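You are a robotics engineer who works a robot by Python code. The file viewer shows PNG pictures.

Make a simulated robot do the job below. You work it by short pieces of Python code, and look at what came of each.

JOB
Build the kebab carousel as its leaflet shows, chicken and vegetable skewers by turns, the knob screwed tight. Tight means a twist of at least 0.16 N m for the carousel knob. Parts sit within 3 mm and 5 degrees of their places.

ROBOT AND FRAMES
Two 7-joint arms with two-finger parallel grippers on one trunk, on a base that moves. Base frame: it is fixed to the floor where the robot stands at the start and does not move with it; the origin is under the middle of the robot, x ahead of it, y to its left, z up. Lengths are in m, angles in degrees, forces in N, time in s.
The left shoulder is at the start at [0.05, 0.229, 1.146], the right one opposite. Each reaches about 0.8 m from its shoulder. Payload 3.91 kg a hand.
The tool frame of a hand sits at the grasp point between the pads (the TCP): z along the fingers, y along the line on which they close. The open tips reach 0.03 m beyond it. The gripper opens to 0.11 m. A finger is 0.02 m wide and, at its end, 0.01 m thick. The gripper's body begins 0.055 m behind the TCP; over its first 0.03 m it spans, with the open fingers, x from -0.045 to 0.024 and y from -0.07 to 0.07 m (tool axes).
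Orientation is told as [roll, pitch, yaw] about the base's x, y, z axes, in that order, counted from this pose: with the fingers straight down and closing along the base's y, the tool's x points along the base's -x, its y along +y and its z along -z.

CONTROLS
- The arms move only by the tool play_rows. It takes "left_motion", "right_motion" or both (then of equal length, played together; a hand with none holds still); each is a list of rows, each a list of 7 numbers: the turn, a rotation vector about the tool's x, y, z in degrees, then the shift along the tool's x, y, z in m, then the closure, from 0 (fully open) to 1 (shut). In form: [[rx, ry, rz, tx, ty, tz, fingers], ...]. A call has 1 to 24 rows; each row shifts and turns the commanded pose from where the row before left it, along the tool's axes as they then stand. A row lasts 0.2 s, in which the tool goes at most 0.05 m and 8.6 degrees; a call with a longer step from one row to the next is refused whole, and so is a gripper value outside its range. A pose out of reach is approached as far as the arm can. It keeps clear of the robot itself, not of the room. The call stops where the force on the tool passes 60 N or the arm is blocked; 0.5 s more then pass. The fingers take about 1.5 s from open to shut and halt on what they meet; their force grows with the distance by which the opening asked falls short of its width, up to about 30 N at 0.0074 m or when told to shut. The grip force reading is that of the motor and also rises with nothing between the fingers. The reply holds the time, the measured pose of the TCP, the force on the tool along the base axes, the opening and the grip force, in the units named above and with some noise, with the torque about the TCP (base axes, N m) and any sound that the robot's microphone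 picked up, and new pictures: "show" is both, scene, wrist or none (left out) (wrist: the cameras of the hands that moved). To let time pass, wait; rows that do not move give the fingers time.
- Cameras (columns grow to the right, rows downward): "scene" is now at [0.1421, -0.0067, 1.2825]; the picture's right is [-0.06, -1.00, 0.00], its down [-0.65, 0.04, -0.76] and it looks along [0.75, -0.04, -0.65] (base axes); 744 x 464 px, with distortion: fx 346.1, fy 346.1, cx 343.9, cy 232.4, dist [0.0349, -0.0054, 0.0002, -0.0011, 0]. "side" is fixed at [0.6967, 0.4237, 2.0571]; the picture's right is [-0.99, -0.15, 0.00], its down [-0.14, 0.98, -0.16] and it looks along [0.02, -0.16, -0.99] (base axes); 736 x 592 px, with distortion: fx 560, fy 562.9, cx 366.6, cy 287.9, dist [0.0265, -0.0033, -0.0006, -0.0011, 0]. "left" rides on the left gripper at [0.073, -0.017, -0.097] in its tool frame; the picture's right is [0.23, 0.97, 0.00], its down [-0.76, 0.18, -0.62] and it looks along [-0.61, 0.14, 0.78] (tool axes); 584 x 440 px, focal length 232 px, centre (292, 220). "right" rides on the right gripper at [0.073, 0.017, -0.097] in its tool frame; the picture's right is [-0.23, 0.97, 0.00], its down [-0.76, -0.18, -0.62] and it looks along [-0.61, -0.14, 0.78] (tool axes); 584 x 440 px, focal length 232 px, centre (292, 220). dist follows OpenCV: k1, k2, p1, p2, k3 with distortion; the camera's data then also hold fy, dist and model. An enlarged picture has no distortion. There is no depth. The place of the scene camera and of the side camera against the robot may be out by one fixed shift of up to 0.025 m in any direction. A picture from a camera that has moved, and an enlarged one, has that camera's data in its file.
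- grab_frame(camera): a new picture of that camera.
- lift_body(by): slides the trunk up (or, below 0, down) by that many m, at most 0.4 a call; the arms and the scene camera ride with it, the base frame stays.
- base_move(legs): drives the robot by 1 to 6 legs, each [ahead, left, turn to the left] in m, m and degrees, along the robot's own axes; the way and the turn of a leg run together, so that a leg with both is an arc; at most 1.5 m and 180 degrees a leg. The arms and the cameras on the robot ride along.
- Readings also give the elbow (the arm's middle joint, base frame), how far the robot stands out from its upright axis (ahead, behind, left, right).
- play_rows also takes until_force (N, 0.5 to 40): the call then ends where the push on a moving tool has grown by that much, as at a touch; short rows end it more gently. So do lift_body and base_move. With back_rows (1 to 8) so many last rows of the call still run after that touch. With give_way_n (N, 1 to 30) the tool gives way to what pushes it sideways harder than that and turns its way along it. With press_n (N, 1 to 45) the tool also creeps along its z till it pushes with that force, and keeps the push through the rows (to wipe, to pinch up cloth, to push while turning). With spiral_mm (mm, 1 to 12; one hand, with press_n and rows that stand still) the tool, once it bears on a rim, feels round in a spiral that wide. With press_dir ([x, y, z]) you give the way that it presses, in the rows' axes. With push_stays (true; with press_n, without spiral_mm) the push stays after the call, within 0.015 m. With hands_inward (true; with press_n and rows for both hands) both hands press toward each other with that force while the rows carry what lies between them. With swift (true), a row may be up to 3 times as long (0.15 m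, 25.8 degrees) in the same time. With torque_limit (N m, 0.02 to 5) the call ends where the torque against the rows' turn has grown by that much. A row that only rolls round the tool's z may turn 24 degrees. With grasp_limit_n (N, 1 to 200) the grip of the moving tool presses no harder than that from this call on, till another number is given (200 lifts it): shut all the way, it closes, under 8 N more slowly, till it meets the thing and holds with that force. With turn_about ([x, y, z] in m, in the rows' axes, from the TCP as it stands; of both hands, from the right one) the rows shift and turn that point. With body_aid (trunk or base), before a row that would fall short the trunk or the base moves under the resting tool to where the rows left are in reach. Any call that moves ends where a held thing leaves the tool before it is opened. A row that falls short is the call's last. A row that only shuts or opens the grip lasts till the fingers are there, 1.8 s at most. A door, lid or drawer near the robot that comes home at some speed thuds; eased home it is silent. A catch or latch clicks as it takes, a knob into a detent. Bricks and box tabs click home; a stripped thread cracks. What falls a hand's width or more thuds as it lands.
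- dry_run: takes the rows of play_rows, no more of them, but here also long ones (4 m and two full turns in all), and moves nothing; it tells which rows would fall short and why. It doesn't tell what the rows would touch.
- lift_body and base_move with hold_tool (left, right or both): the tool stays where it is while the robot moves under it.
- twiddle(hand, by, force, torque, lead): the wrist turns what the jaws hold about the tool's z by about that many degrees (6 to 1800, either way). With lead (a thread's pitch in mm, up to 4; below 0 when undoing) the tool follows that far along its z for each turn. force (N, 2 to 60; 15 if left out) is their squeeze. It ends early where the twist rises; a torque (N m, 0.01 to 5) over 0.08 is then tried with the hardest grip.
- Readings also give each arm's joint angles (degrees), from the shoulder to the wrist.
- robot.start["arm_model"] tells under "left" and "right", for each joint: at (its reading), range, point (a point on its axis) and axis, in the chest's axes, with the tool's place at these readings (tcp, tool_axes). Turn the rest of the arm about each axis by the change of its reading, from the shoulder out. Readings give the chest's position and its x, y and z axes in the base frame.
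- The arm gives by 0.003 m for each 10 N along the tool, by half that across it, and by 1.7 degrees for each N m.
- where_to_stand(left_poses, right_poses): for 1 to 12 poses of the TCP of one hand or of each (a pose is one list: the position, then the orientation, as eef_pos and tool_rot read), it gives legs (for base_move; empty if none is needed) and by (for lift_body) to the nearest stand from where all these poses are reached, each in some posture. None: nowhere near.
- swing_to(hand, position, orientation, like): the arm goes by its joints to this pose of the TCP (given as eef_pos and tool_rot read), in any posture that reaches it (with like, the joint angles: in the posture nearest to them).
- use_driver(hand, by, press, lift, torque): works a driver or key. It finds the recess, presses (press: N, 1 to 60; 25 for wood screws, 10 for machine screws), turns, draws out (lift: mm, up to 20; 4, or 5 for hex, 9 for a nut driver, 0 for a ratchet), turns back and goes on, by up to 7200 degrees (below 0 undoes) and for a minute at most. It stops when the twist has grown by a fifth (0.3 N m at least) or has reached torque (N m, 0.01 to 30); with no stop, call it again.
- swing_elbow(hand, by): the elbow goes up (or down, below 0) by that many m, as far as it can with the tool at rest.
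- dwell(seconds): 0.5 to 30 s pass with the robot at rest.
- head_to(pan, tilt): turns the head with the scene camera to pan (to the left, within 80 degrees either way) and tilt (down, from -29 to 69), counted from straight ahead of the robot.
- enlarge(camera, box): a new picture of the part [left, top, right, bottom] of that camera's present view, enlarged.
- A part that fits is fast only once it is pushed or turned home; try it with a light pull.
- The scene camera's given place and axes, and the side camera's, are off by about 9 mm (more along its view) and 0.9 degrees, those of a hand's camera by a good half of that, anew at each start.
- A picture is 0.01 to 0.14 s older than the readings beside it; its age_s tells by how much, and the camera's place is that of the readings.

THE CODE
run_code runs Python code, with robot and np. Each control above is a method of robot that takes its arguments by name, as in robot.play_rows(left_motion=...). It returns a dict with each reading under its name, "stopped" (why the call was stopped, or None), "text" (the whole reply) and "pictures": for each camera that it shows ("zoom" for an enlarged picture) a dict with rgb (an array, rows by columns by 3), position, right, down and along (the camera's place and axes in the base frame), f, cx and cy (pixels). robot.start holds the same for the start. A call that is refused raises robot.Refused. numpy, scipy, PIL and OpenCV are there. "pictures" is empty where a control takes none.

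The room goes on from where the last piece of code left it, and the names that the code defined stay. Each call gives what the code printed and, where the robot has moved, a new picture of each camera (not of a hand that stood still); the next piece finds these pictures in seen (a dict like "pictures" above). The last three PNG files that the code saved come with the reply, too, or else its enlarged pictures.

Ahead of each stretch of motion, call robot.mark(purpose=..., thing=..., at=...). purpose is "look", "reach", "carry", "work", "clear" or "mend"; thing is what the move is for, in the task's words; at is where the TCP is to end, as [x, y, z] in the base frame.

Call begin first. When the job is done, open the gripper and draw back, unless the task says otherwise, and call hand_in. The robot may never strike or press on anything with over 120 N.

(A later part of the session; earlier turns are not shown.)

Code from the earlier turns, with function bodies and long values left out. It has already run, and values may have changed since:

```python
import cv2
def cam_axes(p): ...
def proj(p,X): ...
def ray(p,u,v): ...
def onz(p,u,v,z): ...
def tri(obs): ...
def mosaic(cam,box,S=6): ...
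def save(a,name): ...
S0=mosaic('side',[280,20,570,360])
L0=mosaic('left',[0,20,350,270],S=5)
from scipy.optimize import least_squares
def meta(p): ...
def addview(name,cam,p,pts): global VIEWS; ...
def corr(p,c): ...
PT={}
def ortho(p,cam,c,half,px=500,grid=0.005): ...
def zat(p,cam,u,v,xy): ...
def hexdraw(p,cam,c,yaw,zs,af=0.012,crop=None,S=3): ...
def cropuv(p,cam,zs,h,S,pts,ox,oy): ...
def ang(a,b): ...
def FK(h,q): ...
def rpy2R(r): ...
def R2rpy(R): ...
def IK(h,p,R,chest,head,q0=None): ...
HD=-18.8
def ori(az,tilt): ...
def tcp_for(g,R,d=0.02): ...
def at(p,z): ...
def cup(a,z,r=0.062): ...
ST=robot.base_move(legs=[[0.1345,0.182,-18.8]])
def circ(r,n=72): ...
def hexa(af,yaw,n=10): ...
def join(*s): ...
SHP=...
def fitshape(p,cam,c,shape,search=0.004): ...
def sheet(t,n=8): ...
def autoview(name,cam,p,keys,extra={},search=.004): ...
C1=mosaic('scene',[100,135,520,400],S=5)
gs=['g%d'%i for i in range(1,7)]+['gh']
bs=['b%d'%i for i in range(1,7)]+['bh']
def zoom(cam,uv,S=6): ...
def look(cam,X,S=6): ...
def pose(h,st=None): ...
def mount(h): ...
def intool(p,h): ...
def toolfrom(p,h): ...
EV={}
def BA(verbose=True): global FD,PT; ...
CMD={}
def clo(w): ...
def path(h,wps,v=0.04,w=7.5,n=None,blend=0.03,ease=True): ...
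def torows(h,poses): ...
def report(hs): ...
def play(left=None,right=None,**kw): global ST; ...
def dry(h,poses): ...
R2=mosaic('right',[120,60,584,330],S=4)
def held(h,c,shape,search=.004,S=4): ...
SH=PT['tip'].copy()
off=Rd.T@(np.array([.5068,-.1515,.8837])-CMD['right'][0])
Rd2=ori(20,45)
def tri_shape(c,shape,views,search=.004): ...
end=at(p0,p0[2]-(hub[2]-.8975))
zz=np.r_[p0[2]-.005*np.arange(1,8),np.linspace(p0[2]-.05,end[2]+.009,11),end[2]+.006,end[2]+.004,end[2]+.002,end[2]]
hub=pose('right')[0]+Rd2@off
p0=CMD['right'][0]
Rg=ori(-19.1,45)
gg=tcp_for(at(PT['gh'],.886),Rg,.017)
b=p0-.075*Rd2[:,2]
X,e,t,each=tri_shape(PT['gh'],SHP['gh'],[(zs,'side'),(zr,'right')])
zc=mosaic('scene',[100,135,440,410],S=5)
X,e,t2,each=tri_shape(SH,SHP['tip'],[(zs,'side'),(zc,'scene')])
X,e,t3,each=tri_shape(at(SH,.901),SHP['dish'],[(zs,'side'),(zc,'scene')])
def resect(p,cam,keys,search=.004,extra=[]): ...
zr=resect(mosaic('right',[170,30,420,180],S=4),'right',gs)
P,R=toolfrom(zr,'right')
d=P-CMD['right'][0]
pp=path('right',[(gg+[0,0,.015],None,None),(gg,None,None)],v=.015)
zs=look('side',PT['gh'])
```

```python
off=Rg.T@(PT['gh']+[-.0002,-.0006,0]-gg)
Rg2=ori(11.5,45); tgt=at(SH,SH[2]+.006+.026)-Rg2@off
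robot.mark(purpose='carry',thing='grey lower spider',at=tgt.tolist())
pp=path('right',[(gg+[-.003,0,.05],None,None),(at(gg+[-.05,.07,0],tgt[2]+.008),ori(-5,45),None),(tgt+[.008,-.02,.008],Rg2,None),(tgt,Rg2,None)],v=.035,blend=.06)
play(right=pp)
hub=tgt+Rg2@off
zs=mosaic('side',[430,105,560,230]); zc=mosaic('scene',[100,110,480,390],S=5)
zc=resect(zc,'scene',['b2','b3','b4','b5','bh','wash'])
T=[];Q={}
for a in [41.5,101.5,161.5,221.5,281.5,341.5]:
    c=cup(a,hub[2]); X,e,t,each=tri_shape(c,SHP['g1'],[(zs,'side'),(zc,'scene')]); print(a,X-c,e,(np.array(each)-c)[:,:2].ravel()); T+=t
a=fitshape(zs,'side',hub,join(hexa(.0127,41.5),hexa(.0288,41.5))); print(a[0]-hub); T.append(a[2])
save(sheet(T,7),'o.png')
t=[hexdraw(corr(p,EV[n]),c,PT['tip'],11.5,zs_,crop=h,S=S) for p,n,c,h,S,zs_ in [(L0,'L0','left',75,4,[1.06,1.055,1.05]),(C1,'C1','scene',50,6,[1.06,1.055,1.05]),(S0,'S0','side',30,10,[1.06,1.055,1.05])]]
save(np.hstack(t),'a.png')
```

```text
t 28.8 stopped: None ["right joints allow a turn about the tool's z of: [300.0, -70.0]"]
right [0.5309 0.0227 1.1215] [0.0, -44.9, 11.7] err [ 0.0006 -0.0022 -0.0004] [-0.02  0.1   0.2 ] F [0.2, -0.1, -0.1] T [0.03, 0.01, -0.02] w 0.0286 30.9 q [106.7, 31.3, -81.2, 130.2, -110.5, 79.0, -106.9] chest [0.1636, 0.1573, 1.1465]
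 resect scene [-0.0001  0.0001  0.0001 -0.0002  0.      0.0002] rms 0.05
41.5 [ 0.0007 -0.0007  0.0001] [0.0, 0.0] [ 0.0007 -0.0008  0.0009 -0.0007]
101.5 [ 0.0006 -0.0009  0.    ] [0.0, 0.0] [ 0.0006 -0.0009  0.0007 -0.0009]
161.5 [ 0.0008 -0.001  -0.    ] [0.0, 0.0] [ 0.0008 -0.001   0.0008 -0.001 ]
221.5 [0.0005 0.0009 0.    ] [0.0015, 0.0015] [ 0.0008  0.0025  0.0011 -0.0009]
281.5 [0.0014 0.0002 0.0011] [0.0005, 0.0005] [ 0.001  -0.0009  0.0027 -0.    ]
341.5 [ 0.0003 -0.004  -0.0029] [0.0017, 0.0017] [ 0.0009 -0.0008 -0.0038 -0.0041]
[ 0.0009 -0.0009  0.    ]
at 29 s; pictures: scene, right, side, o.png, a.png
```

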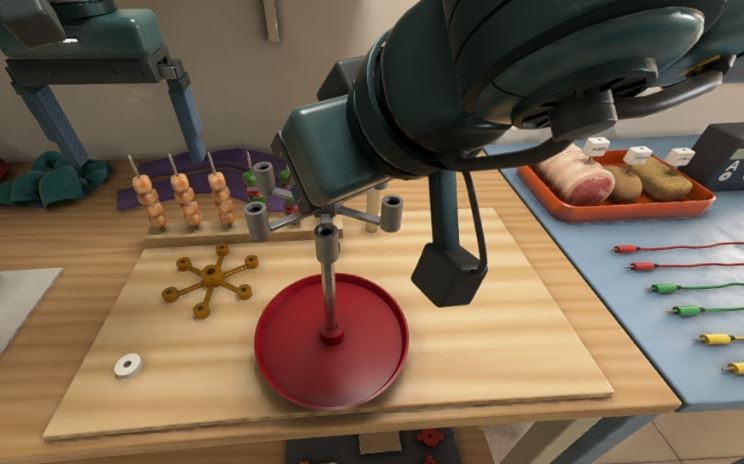

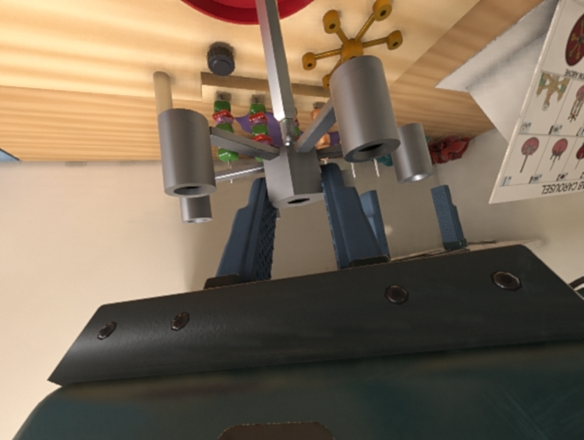

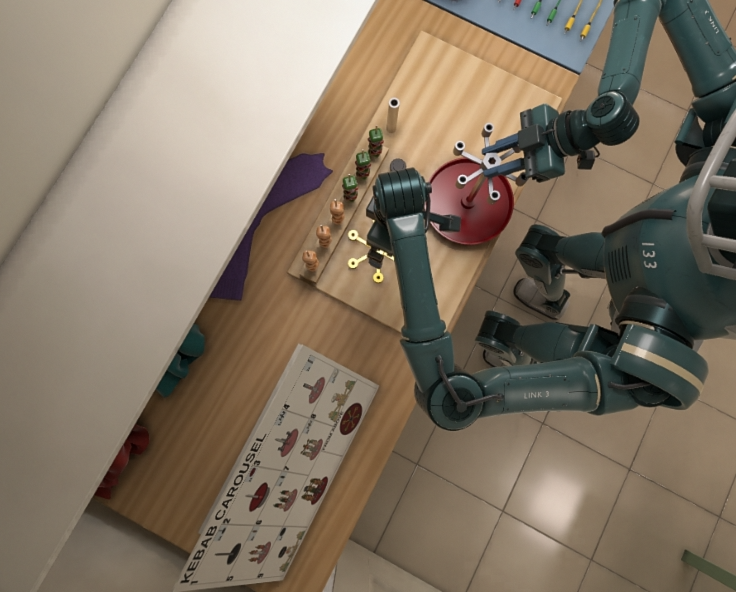

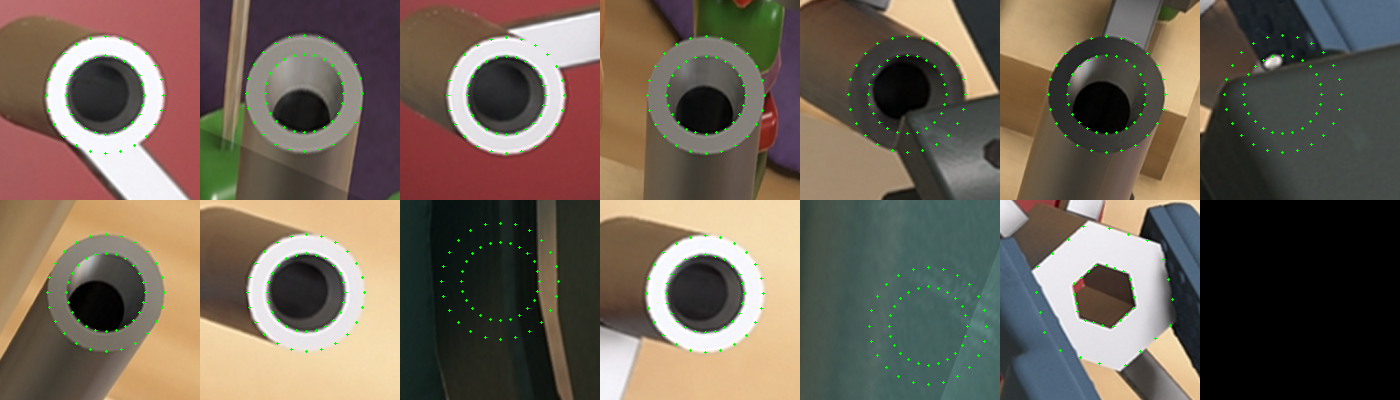

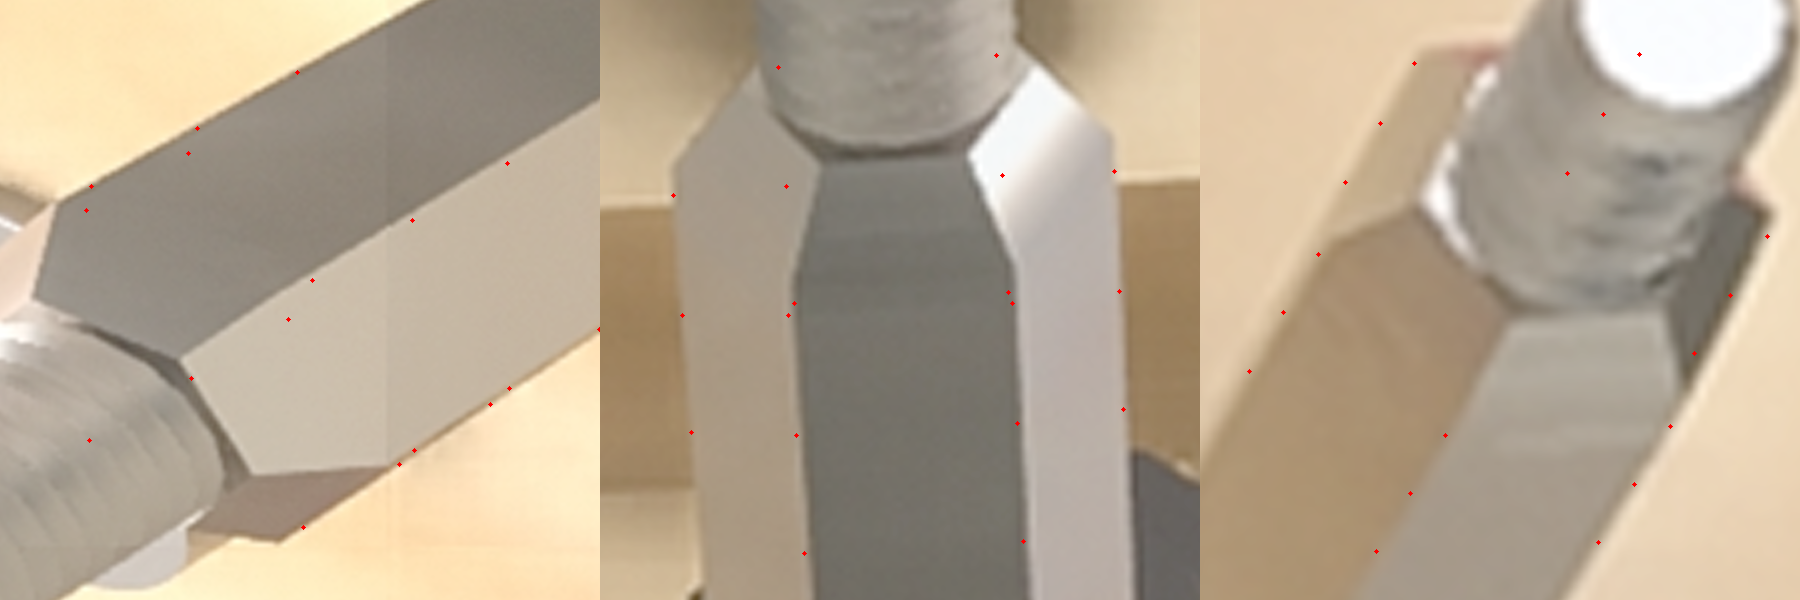

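```python
def slide(h,dxy,drop,first=7,force=7,R=None,**kw):
    p0=CMD[h][0]+[dxy[0],dxy[1],0]; e=p0[2]-drop; R=CMD[h][1] if R is None else R; g=CMD[h][2]
    zz=list(p0[2]-.004*np.arange(1,first+1)); n=int(np.ceil((zz[-1]-e-.008)/.015))
    if n>0: zz+=list(np.linspace(zz[-1],e+.008,n+1)[1:])
    zz+=[z for z in e+np.array([.006,.004,.002,0]) if z<zz[-1]-1e-4]
    play(**{h:[(at(p0,z),R,g) for z in zz]},until_force=force,**kw)
    if ST['stopped']:
        z=(pose(h)[0][2]+toolfrom(robot.grab_frame(camera=h)['pictures'][h],h)[0][2])/2
        CMD[h]=[at(p0,z),R,g]
    print('went down',p0[2]-CMD[h][0][2],'of',drop)
robot.mark(purpose='carry',thing='grey lower spider',at=(at(SH,.9275)-Rg2@off).tolist())
slide('right',[-.0008,.0008],hub[2]-.9245)
hub=pose('right')[0]+Rg2@off; print(hub)
save(look('right',hub,2),'a.png')
```

```text
t 37.2 stopped: None ["right joints allow a turn about the tool's z of: [310.0, -140.0]"]
right [0.5292 0.0247 0.9377] [0.0, -45.1, 11.6] err [-0.0003 -0.001   0.0027] [ 0.02 -0.1   0.1 ] F [0.3, -1.2, 1.7] T [0.01, 0.01, -0.02] w 0.0286 30.2 q [85.4, 30.1, -102.8, 132.8, -148.7, 72.6, -95.7] chest [0.1636, 0.1567, 1.1464]
went down 0.1869137531146684 of 0.1869137531146684
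[0.5411 0.0265 0.9272]
at 37 s; pictures: scene, right, side, a.png
```

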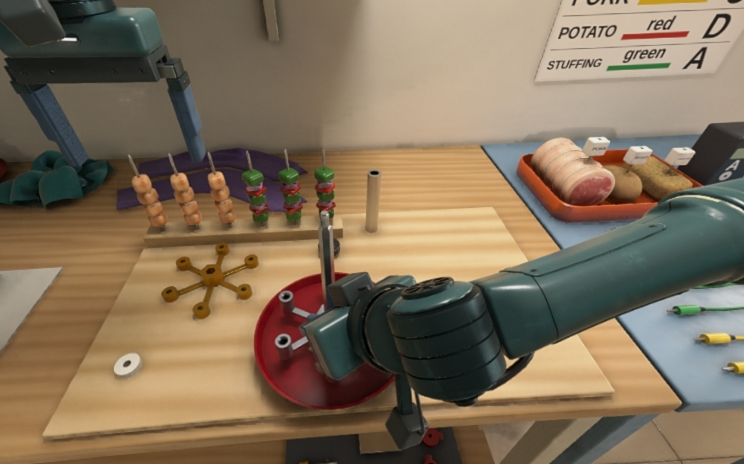

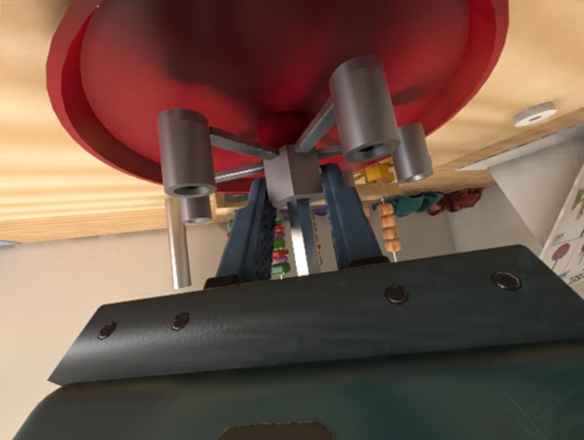

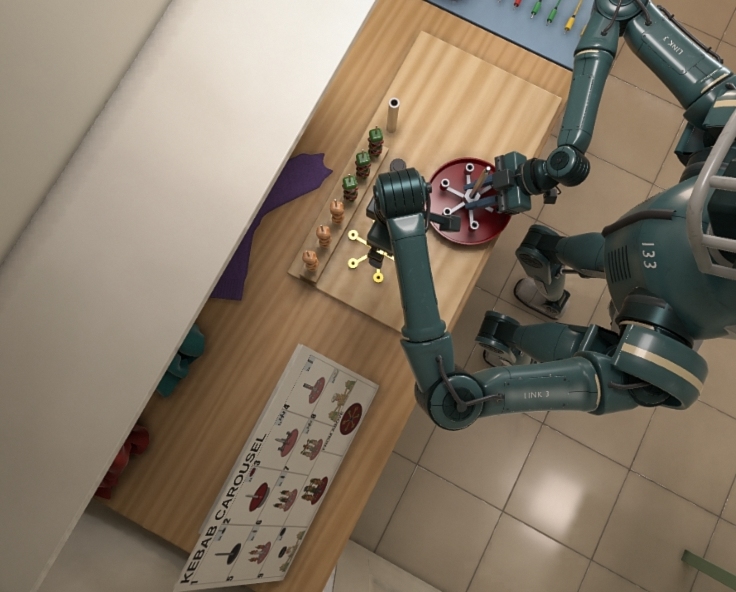

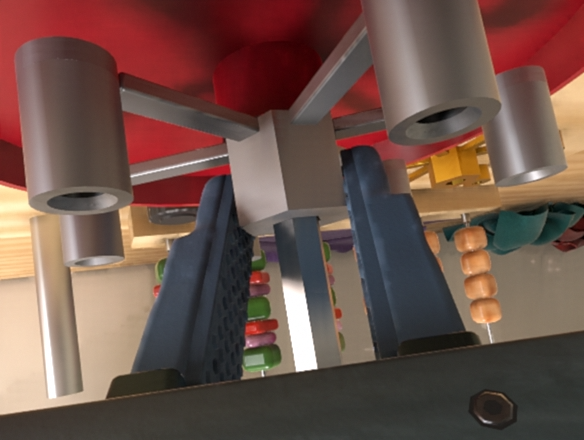

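```python
p0=CMD['right'][0]
robot.mark(purpose='clear',thing='grey lower spider',at=p0.tolist())
play(right=[(p0,Rg2,clo(.048))])
Rt=ori(-10,45); gt=tcp_for(at(PT['tube'],.945),Rt,.016)
robot.mark(purpose='reach',thing='spacer tube',at=gt.tolist())
b=p0-.075*Rg2[:,2]
pre=gt+[-.055,.0097,.025]
pp=path('right',[(b,None,None),(b+[.012,-.085,.01],ori(3,45),None),(pre,Rt,None)],v=.035,blend=.025)
play(right=pp)
zs=mosaic('side',[380,80,540,240]); zc=mosaic('scene',[100,135,440,410],S=5); zc=resect(zc,'scene',bs+['wash'])
print('tube',fitshape(zs,'side',PT['tube'],SHP['tube'])[0]-PT['tube'])
X,e,T,each=tri_shape(SH,SHP['tip'],[(zs,'side'),(zc,'scene')]); print('tip',X-SH,e)
CUP={}
for a in [41.5,101.5,161.5,221.5,281.5,341.5]:
    c=cup(a,.9275); X,e,t,each=tri_shape(c,SHP['g1'],[(zs,'side'),(zc,'scene')]); print(a,X,X-c,e); T+=t; CUP[a]=X
save(sheet(T,7),'o.png')
```

```text
t 38.2 stopped: None ['left_mean force: [0.33, -0.27, -0.14]', 'right_mean force: [-0.15, -0.41, 2.07]', "right joints allow a turn about the tool's z of: [310.0, -140.0]"]
right [0.5314 0.024  0.9356] [0.0, -45.2, 11.7] err [ 0.0019 -0.0017  0.0006] [ 0.04 -0.2   0.2 ] F [0.2, -0.3, 0.2] T [0.02, -0.01, 0.0] w 0.0476 0.0 q [85.2, 30.1, -103.0, 132.7, -149.1, 72.5, -95.6] chest [0.1637, 0.1567, 1.1462]
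t 39.3 stopped: None ['right hand out of reach, approached as far as the arm can: row 3 (row 3: joint 4 at its end (1 is at the shoulder); short by 0.008 m and 0.0 degrees)', "right joints allow a turn about the tool's z of: [320.0, -150.0]"]
right [0.4869 0.0085 0.9816] [0.1, -45.2, 11.1] err [-0.1776  0.1199  0.0003] [ 0.07 -0.2  21.17] F [0.6, 0.4, 0.2] T [-0.01, 0.02, 0.02] w 0.0476 0.0 q [90.6, 35.5, -98.5, 144.0, -141.6, 78.3, -94.2] chest [0.1639, 0.1568, 1.1463]
 resect scene [-0.      0.     -0.     -0.0001  0.0002  0.0003] rms 0.07
tube [ 0.     -0.0001  0.    ]
tip [-0.0001 -0.0001  0.    ] [0.0001, 0.0001]
41.5 [0.5881 0.0683 0.9276] [-0.0005  0.0005  0.0001] [0.0, 0.0]
101.5 [0.5293 0.0878 0.9276] [-0.0005  0.0003  0.0001] [0.0, 0.0]
161.5 [0.483  0.0466 0.9277] [-0.0004  0.0002  0.0002] [0.0, 0.0]
221.5 [ 0.4961 -0.0139  0.9308] [0.0003 0.0005 0.0033] [0.001, 0.001]
281.5 [ 0.5545 -0.0318  0.9282] [-0.0001  0.0023  0.0007] [0.0014, 0.0014]
341.5 [0.6006 0.0095 0.9283] [-0.0004  0.0025  0.0008] [0.0015, 0.0015]
at 39 s; pictures: scene, right, side, o.png
```

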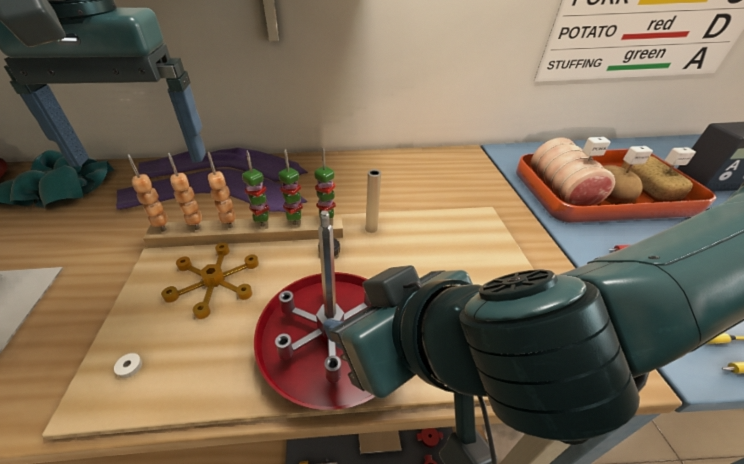

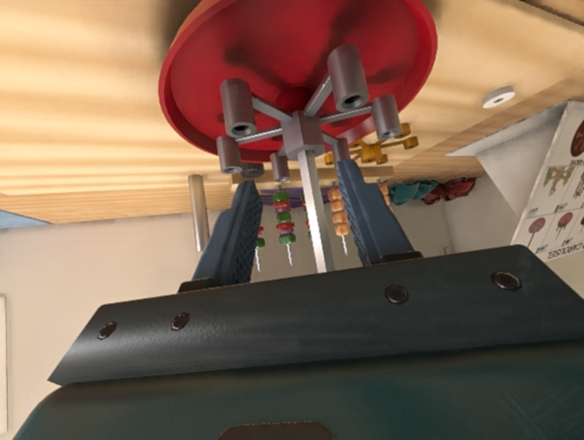

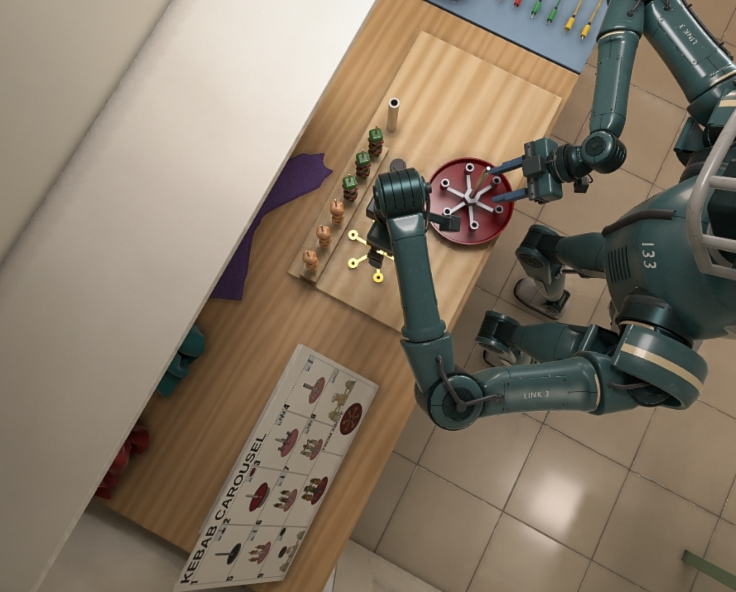

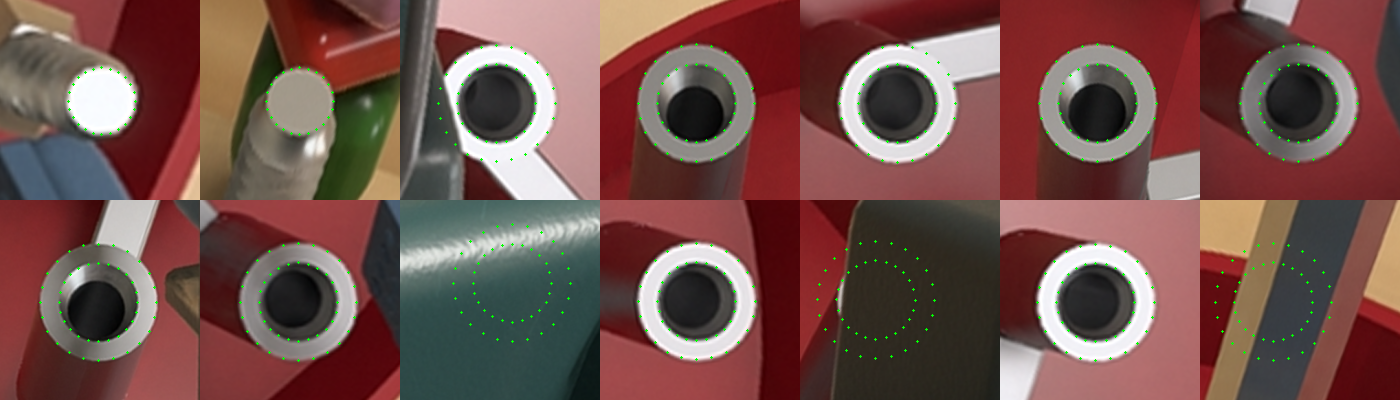

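```python
def go(h,wps,tail=[],**kw):
    pp=path(h,wps,**kw)+tail
    tx=robot.dry_run(**{h+'_motion':torows(h,pp)})['text']
    assert tx.startswith('every row'),tx
    return play(**{h:pp})
for a in CUP:
    CUP[a]=fitshape(zs,'side',cup(a,.9276),SHP['g1'])[0]; PT['u%d'%a]=CUP[a]; SHP['u%d'%a]=SHP['g1']
print(CUP)
zr=resect(mosaic('right',[200,30,420,180],S=4),'right',['u101','u161','u221','u281'])
P,R=toolfrom(zr,'right'); print(P,R2rpy(R),pp[2][0],R2rpy(pp[2][1]))
CMD['right']=[P,pp[2][1],clo(.048)]
go('right',[(P+[.016,-.09,.01],ori(3,45),None),(pre,Rt,None)],v=.035,blend=.025)
print('tube',fitshape(look('side',PT['tube']),'side',PT['tube'],SHP['tube'])[0]-PT['tube'])
zr=mosaic('right',[150,0,480,280],S=4); save(zr,'a.png'); print(toolfrom(zr,'right')[0]-CMD['right'][0]); print(proj(corr(zr,'right'),[at(PT['tube'],z) for z in (.9,.9793)]))
```

```text
{41.5: array([0.5882, 0.0683, 0.9276]), 101.5: array([0.5293, 0.0878, 0.9276]), 161.5: array([0.483 , 0.0466, 0.9276]), 221.5: array([ 0.4955, -0.0141,  0.9276]), 281.5: array([ 0.5544, -0.0336,  0.9276]), 341.5: array([0.6007, 0.0076, 0.9276])}
 resect right [ 0.     -0.001  -0.0018  0.0001  0.      0.0013] rms 0.18
[0.4851 0.0089 0.9821] [  0.0336 -45.2578  11.1755] [0.4814 0.0064 0.9865] [ -0.     -45.      10.9428]
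t 41.6 stopped: None ["right joints allow a turn about the tool's z of: [320.0, -100.0]"]
right [ 0.6648 -0.1123  0.9805] [0.1, -45.1, -9.9] err [ 0.0003 -0.0009 -0.0008] [ 0.05 -0.11  0.17] F [-0.2, 0.2, -0.5] T [-0.03, 0.0, 0.01] w 0.0476 0.0 q [91.3, 34.7, -97.2, 106.3, -134.2, 66.2, -105.3] chest [0.1637, 0.1568, 1.1466]
tube [-0. -0.  0.]
[ 0.002   0.0016 -0.0004]
[[562.9427 514.8873]
 [628.6678 894.9302]]
at 42 s; pictures: scene, right, side, a.png
```

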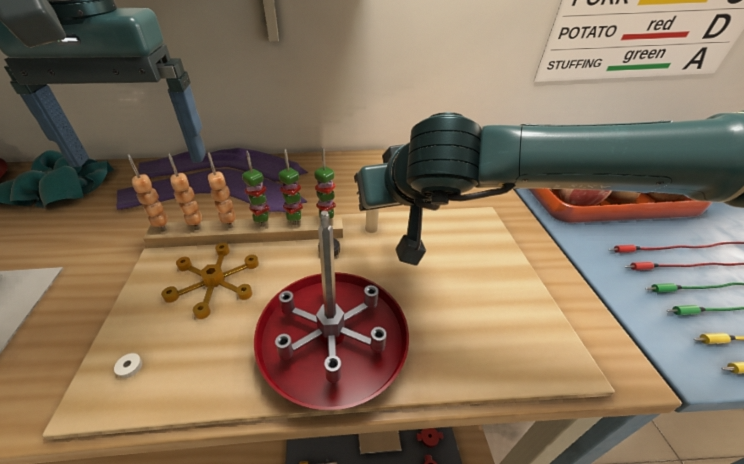

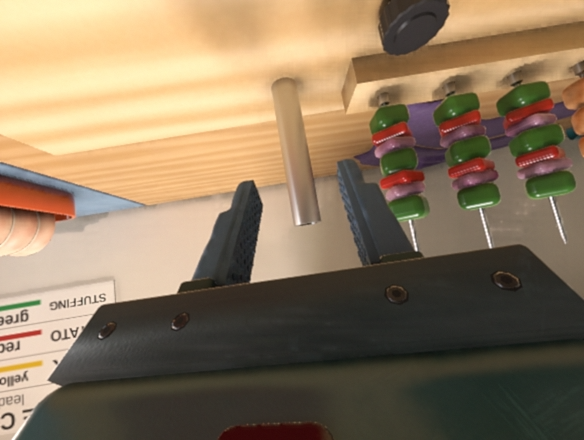

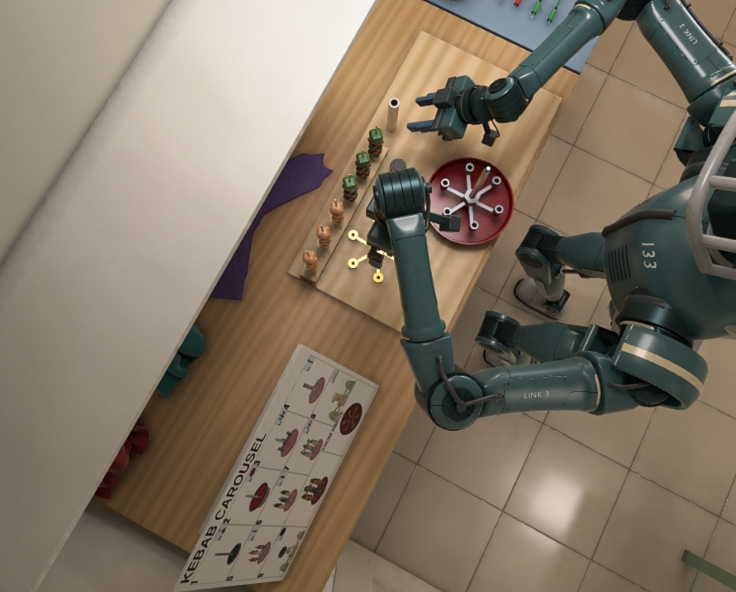

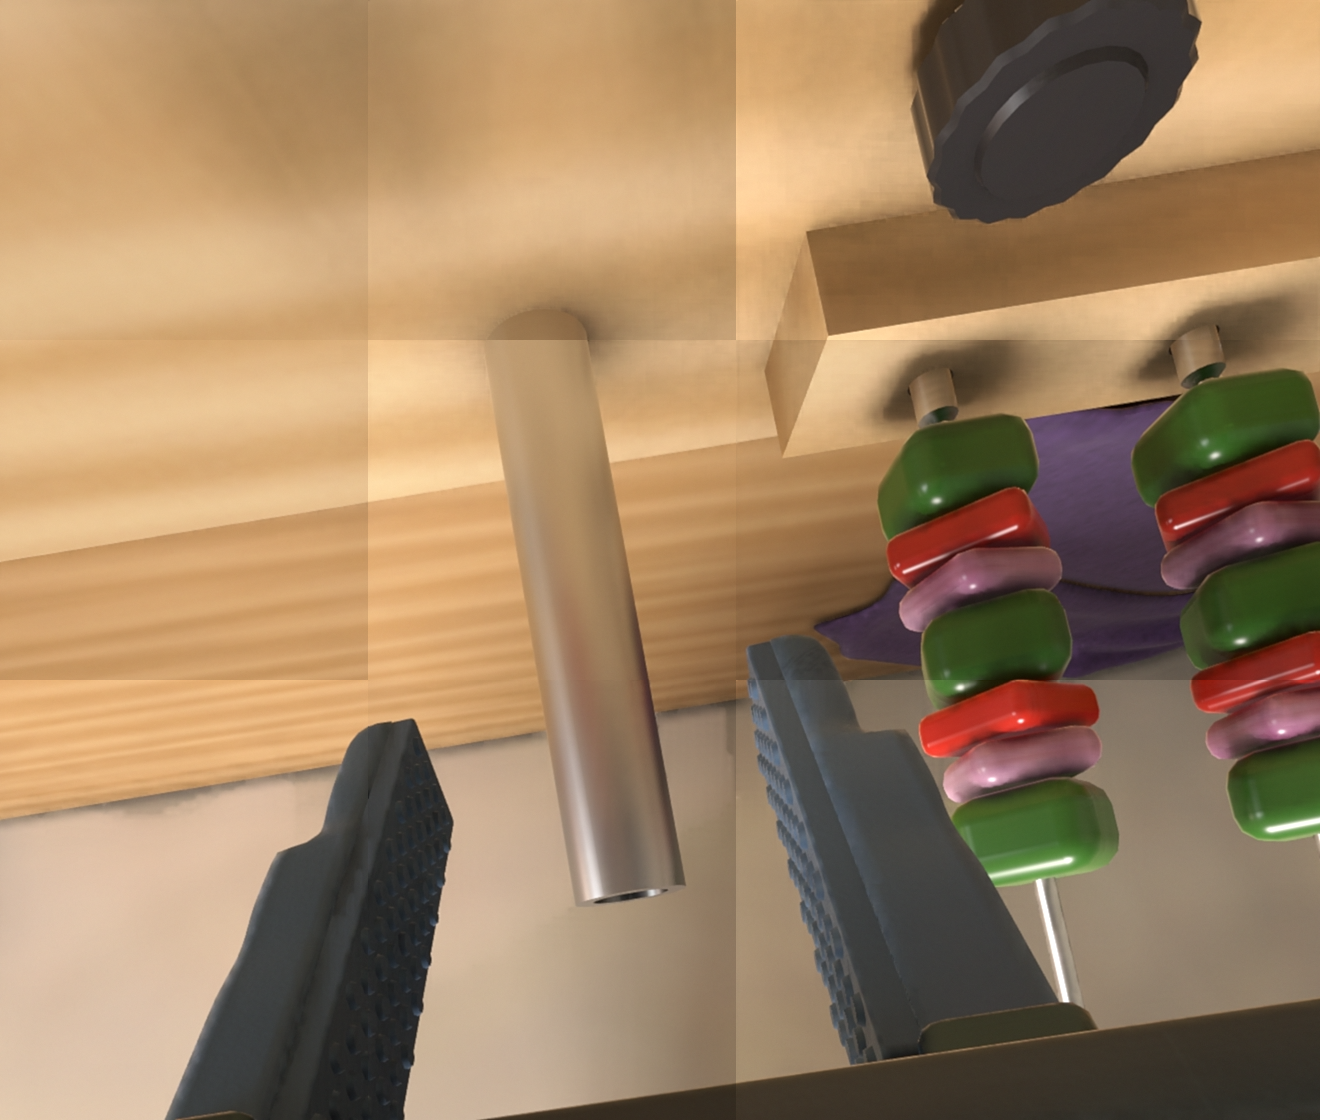

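```python
q=resect(zr,'right',[],extra=[(PT['tube'],(631,895)),(PT['rk1'],(829,336))])
P,R=toolfrom(q,'right'); d=P-CMD['right'][0]; print(d); CMD['right'][0]=CMD['right'][0]+d*.6
go('right',[(gt,None,None)],tail=[(gt,Rt,1.0)],v=.02)
a=fitshape(look('side',PT['tube']),'side',PT['tube'],SHP['tube']); print('tube',a[0]-PT['tube'])
assert .018<ST['right_grip_width']<.024
off=Rt.T@(PT['tube']-gt)
Rt2=ori(20,45); tgt=at(SH,SH[2]+.007+.118)-Rt2@off
robot.mark(purpose='carry',thing='spacer tube',at=tgt.tolist())
go('right',[(gt+[-.003,0,.05],None,None),(at(gt+[-.09,.04,0],tgt[2]+.005),ori(8,45),None),(tgt+[.018,-.018,.008],Rt2,None),(tgt,Rt2,None)],v=.035,blend=.06)
top=tgt+Rt2@off
zs=look('side',top); a=fitshape(zs,'side',top,SHP['tube']); print('top',a[0]-top)
zc=look('scene',SH); zr=look('right',SH,4)
def marks(p,cam,Xs,col=(0,255,0)):
    im=p['rgb'].copy()
    for u in proj(corr(p,cam),Xs): cv2.circle(im,tuple(np.round(u).astype(int).tolist()),1,col,-1)
    return im
def ring(c,r,n=24): return np.c_[circ(r,n)[0],np.zeros(n)]+c
M=np.vstack([ring(SH,.003),ring(top-[0,0,.118],.011),ring(top,.011)])
save(marks(zc,'scene',M),'a.png'); save(marks(zr,'right',M),'b.png'); save(marks(zs,'side',M),'c.png')
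```

```text
resect right [-0.0006 -0.     -0.0015  0.0002 -0.0001 -0.0006] rms 0.15
[ 0.0003  0.0016 -0.0004]
t 43.6 stopped: None ["right joints allow a turn about the tool's z of: [320.0, -90.0]"]
right [ 0.7218 -0.122   0.9565] [-0.1, -45.0, -9.9] err [ 0.0023 -0.0009  0.0002] [-0.07  0.01  0.03] F [-0.3, 0.4, 0.6] T [0.05, 0.01, -0.03] w 0.021 30.7 q [88.5, 28.5, -97.8, 91.2, -133.3, 59.0, -111.0] chest [0.1638, 0.1567, 1.1466]
tube [0.0002 0.0011 0.    ]
t 46.6 stopped: None ["right joints allow a turn about the tool's z of: [300.0, -50.0]"]
right [0.5328 0.0215 1.1829] [-0.3, -45.1, 19.8] err [ 0.0012 -0.0013  0.0015] [-0.17 -0.17 -0.41] F [-0.6, 0.3, -0.1] T [0.01, 0.01, -0.01] w 0.0208 30.1 q [115.3, 34.5, -79.2, 123.8, -95.9, 72.7, -121.7] chest [0.1637, 0.1567, 1.1466]
top [-0.0001 -0.001   0.    ]
at 47 s; pictures: scene, right, side, a.png, b.png, c.png
```

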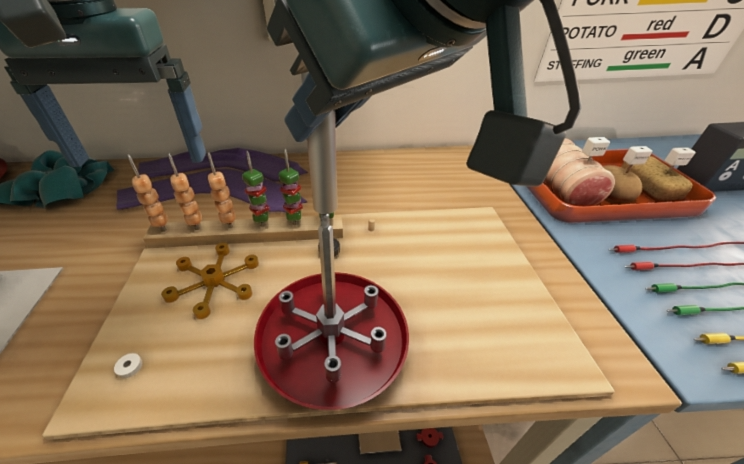

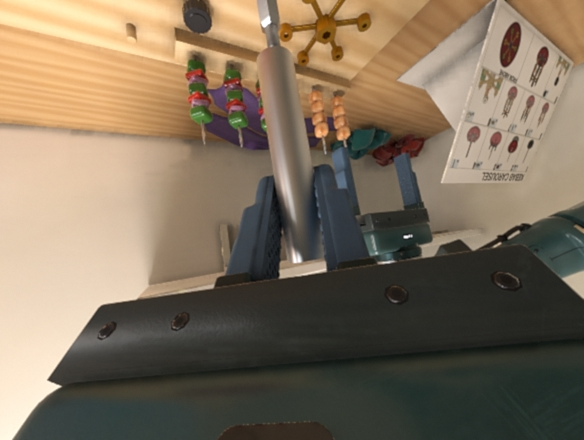

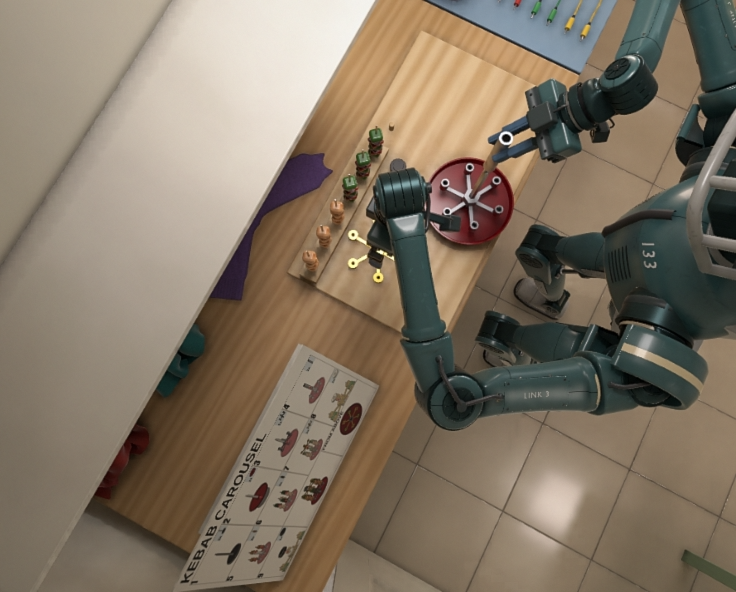

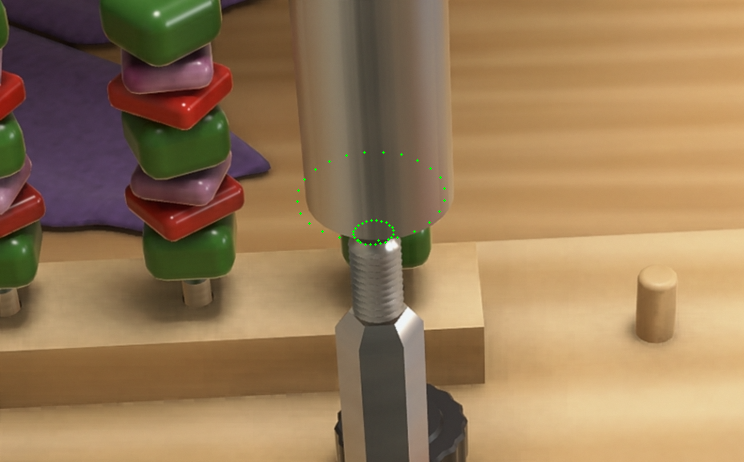

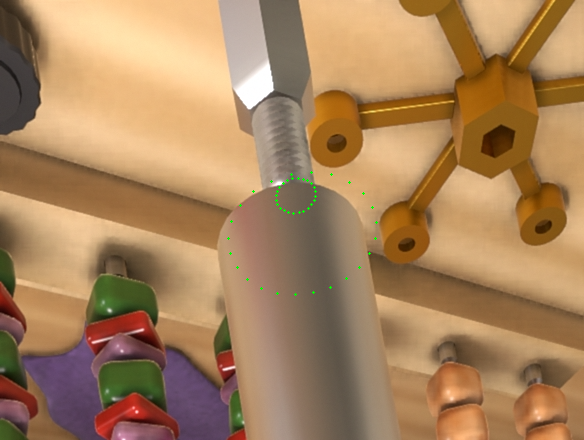

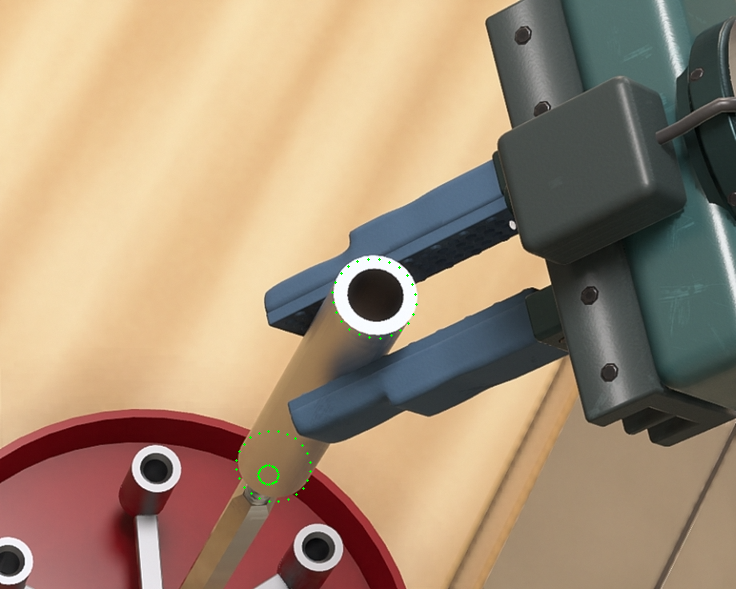

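```python
robot.mark(purpose='carry',thing='spacer tube',at=(at(SH,.9276+.118)-Rt2@off).tolist())
slide('right',[.0002,.0008],top[2]-(.9276+.118-.003))
print(pose('right')[0]+Rt2@off)
# the skewers' top pieces, from the pictures taken at the start
def sq(s,yaw,n=8):
    P=[];N=[]
    for k in range(4):
        a=np.radians(yaw+90*k); nn=np.array([np.cos(a),np.sin(a)]); tt=np.array([-nn[1],nn[0]])
        for u in np.linspace(-.55,.55,n): P.append(nn*s/2+tt*u*s/2); N.append(nn)
    return np.array(P),np.array(N)
t=[ortho(S0,'side',at(PT[k],.983),.022,300) for k in ['c1','c2','c3','v1','v2','v3']]
save(sheet(t,6),'o.png')
q=corr(R2,EV['R2'])
for k,uvs in [('c3',[(1521,691),(1510,636),(1461,455)]),('v1',[(1412,713),(1404,668),(1352,468)])]:
    print(k,[zat(q,'right',*uv,PT[k]) for uv in uvs])
```

```text
t 54.1 stopped: None ["right joints allow a turn about the tool's z of: [340.0, -140.0]"]
right [0.5328 0.0229 1.0228] [-0.1, -45.2, 20.3] err [ 0.001  -0.0007  0.0032] [ 0.   -0.21  0.23] F [-0.2, 0.1, 4.4] T [0.11, -0.06, -0.04] w 0.0208 30.0 q [97.4, 35.3, -94.7, 134.1, -128.1, 65.4, -109.5] chest [0.1635, 0.1569, 1.1464]
went down 0.16181375311466817 of 0.16181375311466817
[0.5434 0.0268 1.0458]
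c3 [array([0.8106, 0.1111, 0.9885]), array([0.8099, 0.1122, 0.9651]), array([0.8099, 0.1123, 0.8847])]
v1 [array([0.7926, 0.0587, 0.9896]), array([0.792 , 0.0597, 0.9709]), array([0.7921, 0.0596, 0.8845])]
at 54 s; pictures: scene, right, side, o.png
```

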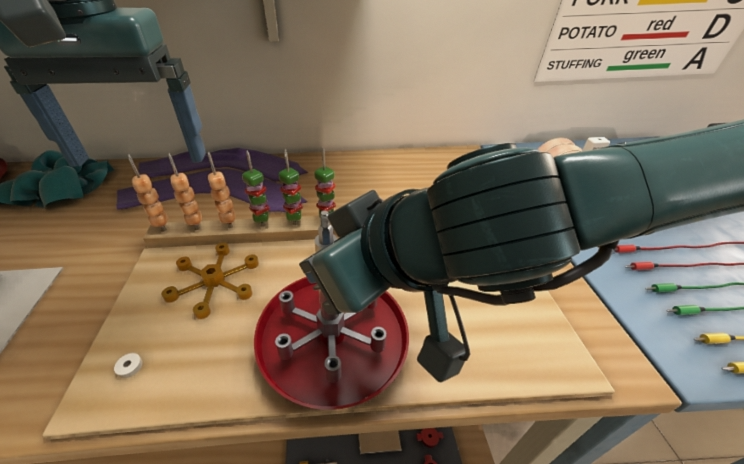

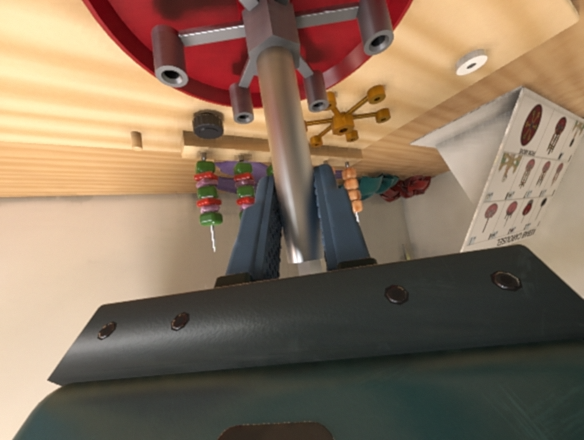

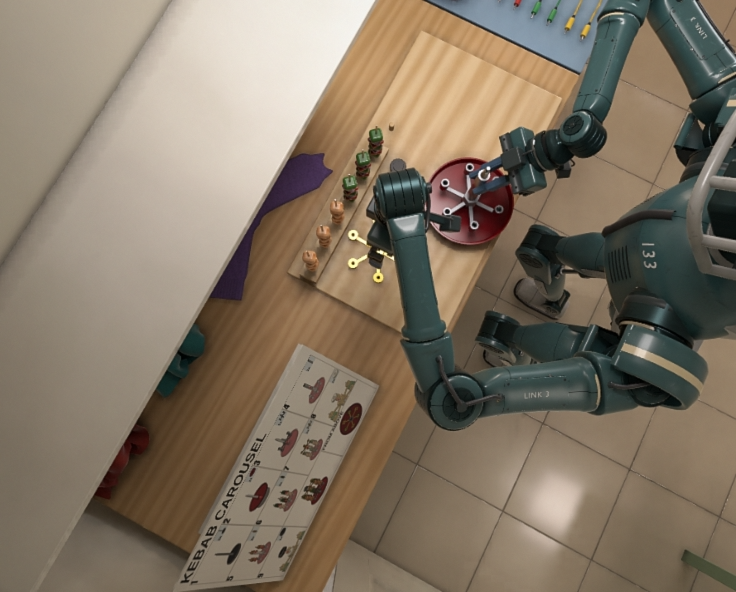

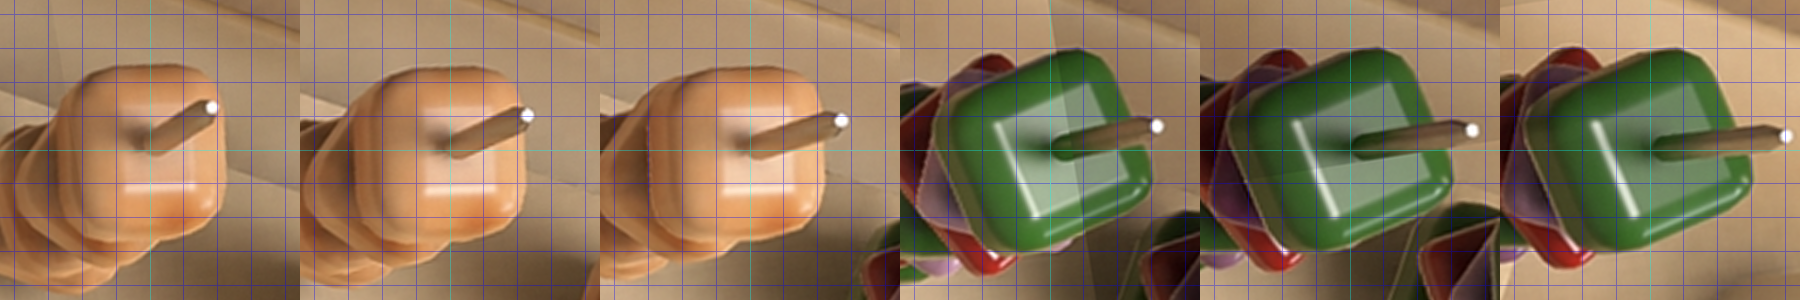

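```python
def go2(lw,rw,v=.035,blend=.03,nmin=1):
    n=max(len(path('left',lw,v=v,blend=blend)),len(path('right',rw,v=v,blend=blend)),nmin)
    a,b=path('left',lw,v=v,blend=blend,n=n),path('right',rw,v=v,blend=blend,n=n)
    tx=robot.dry_run(left_motion=torows('left',a),right_motion=torows('right',b))['text']; assert tx.startswith('every row'),tx
    return play(left=a,right=b)
print('left now',pose('left')[0]-CMD['left'][0],ST['left_tool_rot'])
TI=22
ch=np.array(ST['chest position'])
for h,lst in [('left',[(at(PT['c3'],.979),2),(cup(281.5,1.06),0),(at(PT['c2'],.979),2),(cup(161.5,1.06),-50),(cup(161.5,1.02),-50),(at(PT['c1'],.979),2),(cup(41.5,1.06),-30),(at(PT['v1'],.982),-67),(cup(101.5,1.06),-67)]),('right',[(at(PT['v3'],.982),23),(cup(221.5,1.06),23),(at(PT['v2'],.982),23),(cup(341.5,1.06),50)])]:
    q=None
    for g,az in lst:
        R=ori(az,TI); q,e,el=IK(h,tcp_for(g,R,.021),R,ch,HD,q); print(h,g,az,np.round(q),round(e,1))
p0=CMD['right'][0]
robot.mark(purpose='clear',thing='spacer tube',at=[.53,-.19,1.05])
play(right=[(p0+[0,0,.002],Rt2,clo(.038))]*1+[(p0+[0,0,.002],Rt2,clo(.038))])
Rc=ori(2,TI); gc=tcp_for(at(PT['c3'],.979),Rc,.021)
robot.mark(purpose='reach',thing='chicken skewer',at=gc.tolist())
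b=p0+[-.05,-.018,.015]
go2([(gc-.07*Rc[:,2],Rc,clo(.038))],[(b,None,None),(b+[.015,-.07,.008],None,None),([.53,-.19,1.05],ori(35,35),None)],blend=.02)
```

```text
left now [ 0.0009 -0.002   0.0001] [0.1, 0.1, -18.6]
left [0.8107 0.111  0.979 ] 2 [ 100.   25. -101.   74. -100.   78. -109.] 0.0
left [ 0.5546 -0.0341  1.06  ] 0 [ 121.    1. -102.   93.  -80.   85.  -72.] 0.0
left [0.8288 0.1642 0.979 ] 2 [  99.   33. -100.   76. -101.   77. -114.] 0.0
left [0.4834 0.0463 1.06  ] -50 [ 118.   24.  -92.  126.  -84.   76. -107.] 0.0
left [0.4834 0.0463 1.02  ] -50 [ 114.   23.  -96.  129.  -92.   74. -103.] 0.0
left [0.8464 0.2171 0.979 ] 2 [  98.   39.  -99.   76. -102.   77. -120.] 0.0
left [0.5887 0.0677 1.06  ] -30 [ 117.   29.  -97.  115.  -88.   79. -105.] 0.0
left [0.7928 0.0582 0.982 ] -67 [  97.   29.  -97.   77.  -90.   65. -172.] 28.4
left [0.5299 0.0874 1.06  ] -67 [ 110.   39.  -87.  126.  -83.   76. -139.] 0.0
right [ 0.7565 -0.0479  0.982 ] 23 [  94.   11.  -90.   60.  -90.   70. -172.] 0.3
right [ 0.4958 -0.0144  1.06  ] 23 [ 112.   39.  -89.  127.  -84.   76. -131.] 0.0
right [0.7746 0.0052 0.982 ] 23 [  94.    1.  -91.   51.  -90.   70. -171.] 0.0
right [0.601 0.007 1.06 ] 50 [  90.   25.  -70.  100.  -90.   88. -172.] 5.8
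t 54.9 stopped: None ["right joints allow a turn about the tool's z of: [340.0, -140.0]"]
right [0.5329 0.0227 1.0227] [0.5, -45.0, 19.9] err [ 0.0011 -0.0009  0.0011] [0.33 0.12 0.25] F [-0.7, -0.1, 0.4] T [-0.03, 0.01, -0.02] w 0.0381 0.1 q [97.5, 35.3, -94.5, 133.9, -127.4, 65.2, -109.7] chest [0.1637, 0.1567, 1.1463]
Traceback (most recent call last):
  File "code30", line 20, in <module>
    go2([(gc-.07*Rc[:,2],Rc,clo(.038))],[(b,None,None),(b+[.015,-.07,.008],None,None),([.53,-.19,1.05],ori(35,35),None)],blend=.02)
    ~~~^^^^^^^^^^^^^^^^^^^^^^^^^^^^^^^^^^^^^^^^^^^^^^^^^^^^^^^^^^^^^^^^^^^^^^^^^^^^^^^^^^^^^^^^^^^^^^^^^^^^^^^^^^^^^^^^^^^^^^^^^^^^
  File "code30", line 5, in go2
    tx=robot.dry_run(left_motion=torows('left',a),right_motion=torows('right',b))['text']; assert tx.startswith('every row'),tx
                                                                                                  ~~~~~~~~~~~~~^^^^^^^^^^^^^
AssertionError: right hand would fall short: row 8, 9 (row 8: joint 7 at its end (1 is at the shoulder); short by 0.021 m and 3.0 degrees; another posture of the arm reaches the last pose; with body_aid the robot looks for a place from which the rows are in reach)
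at 55 s; pictures: scene, right, side
```

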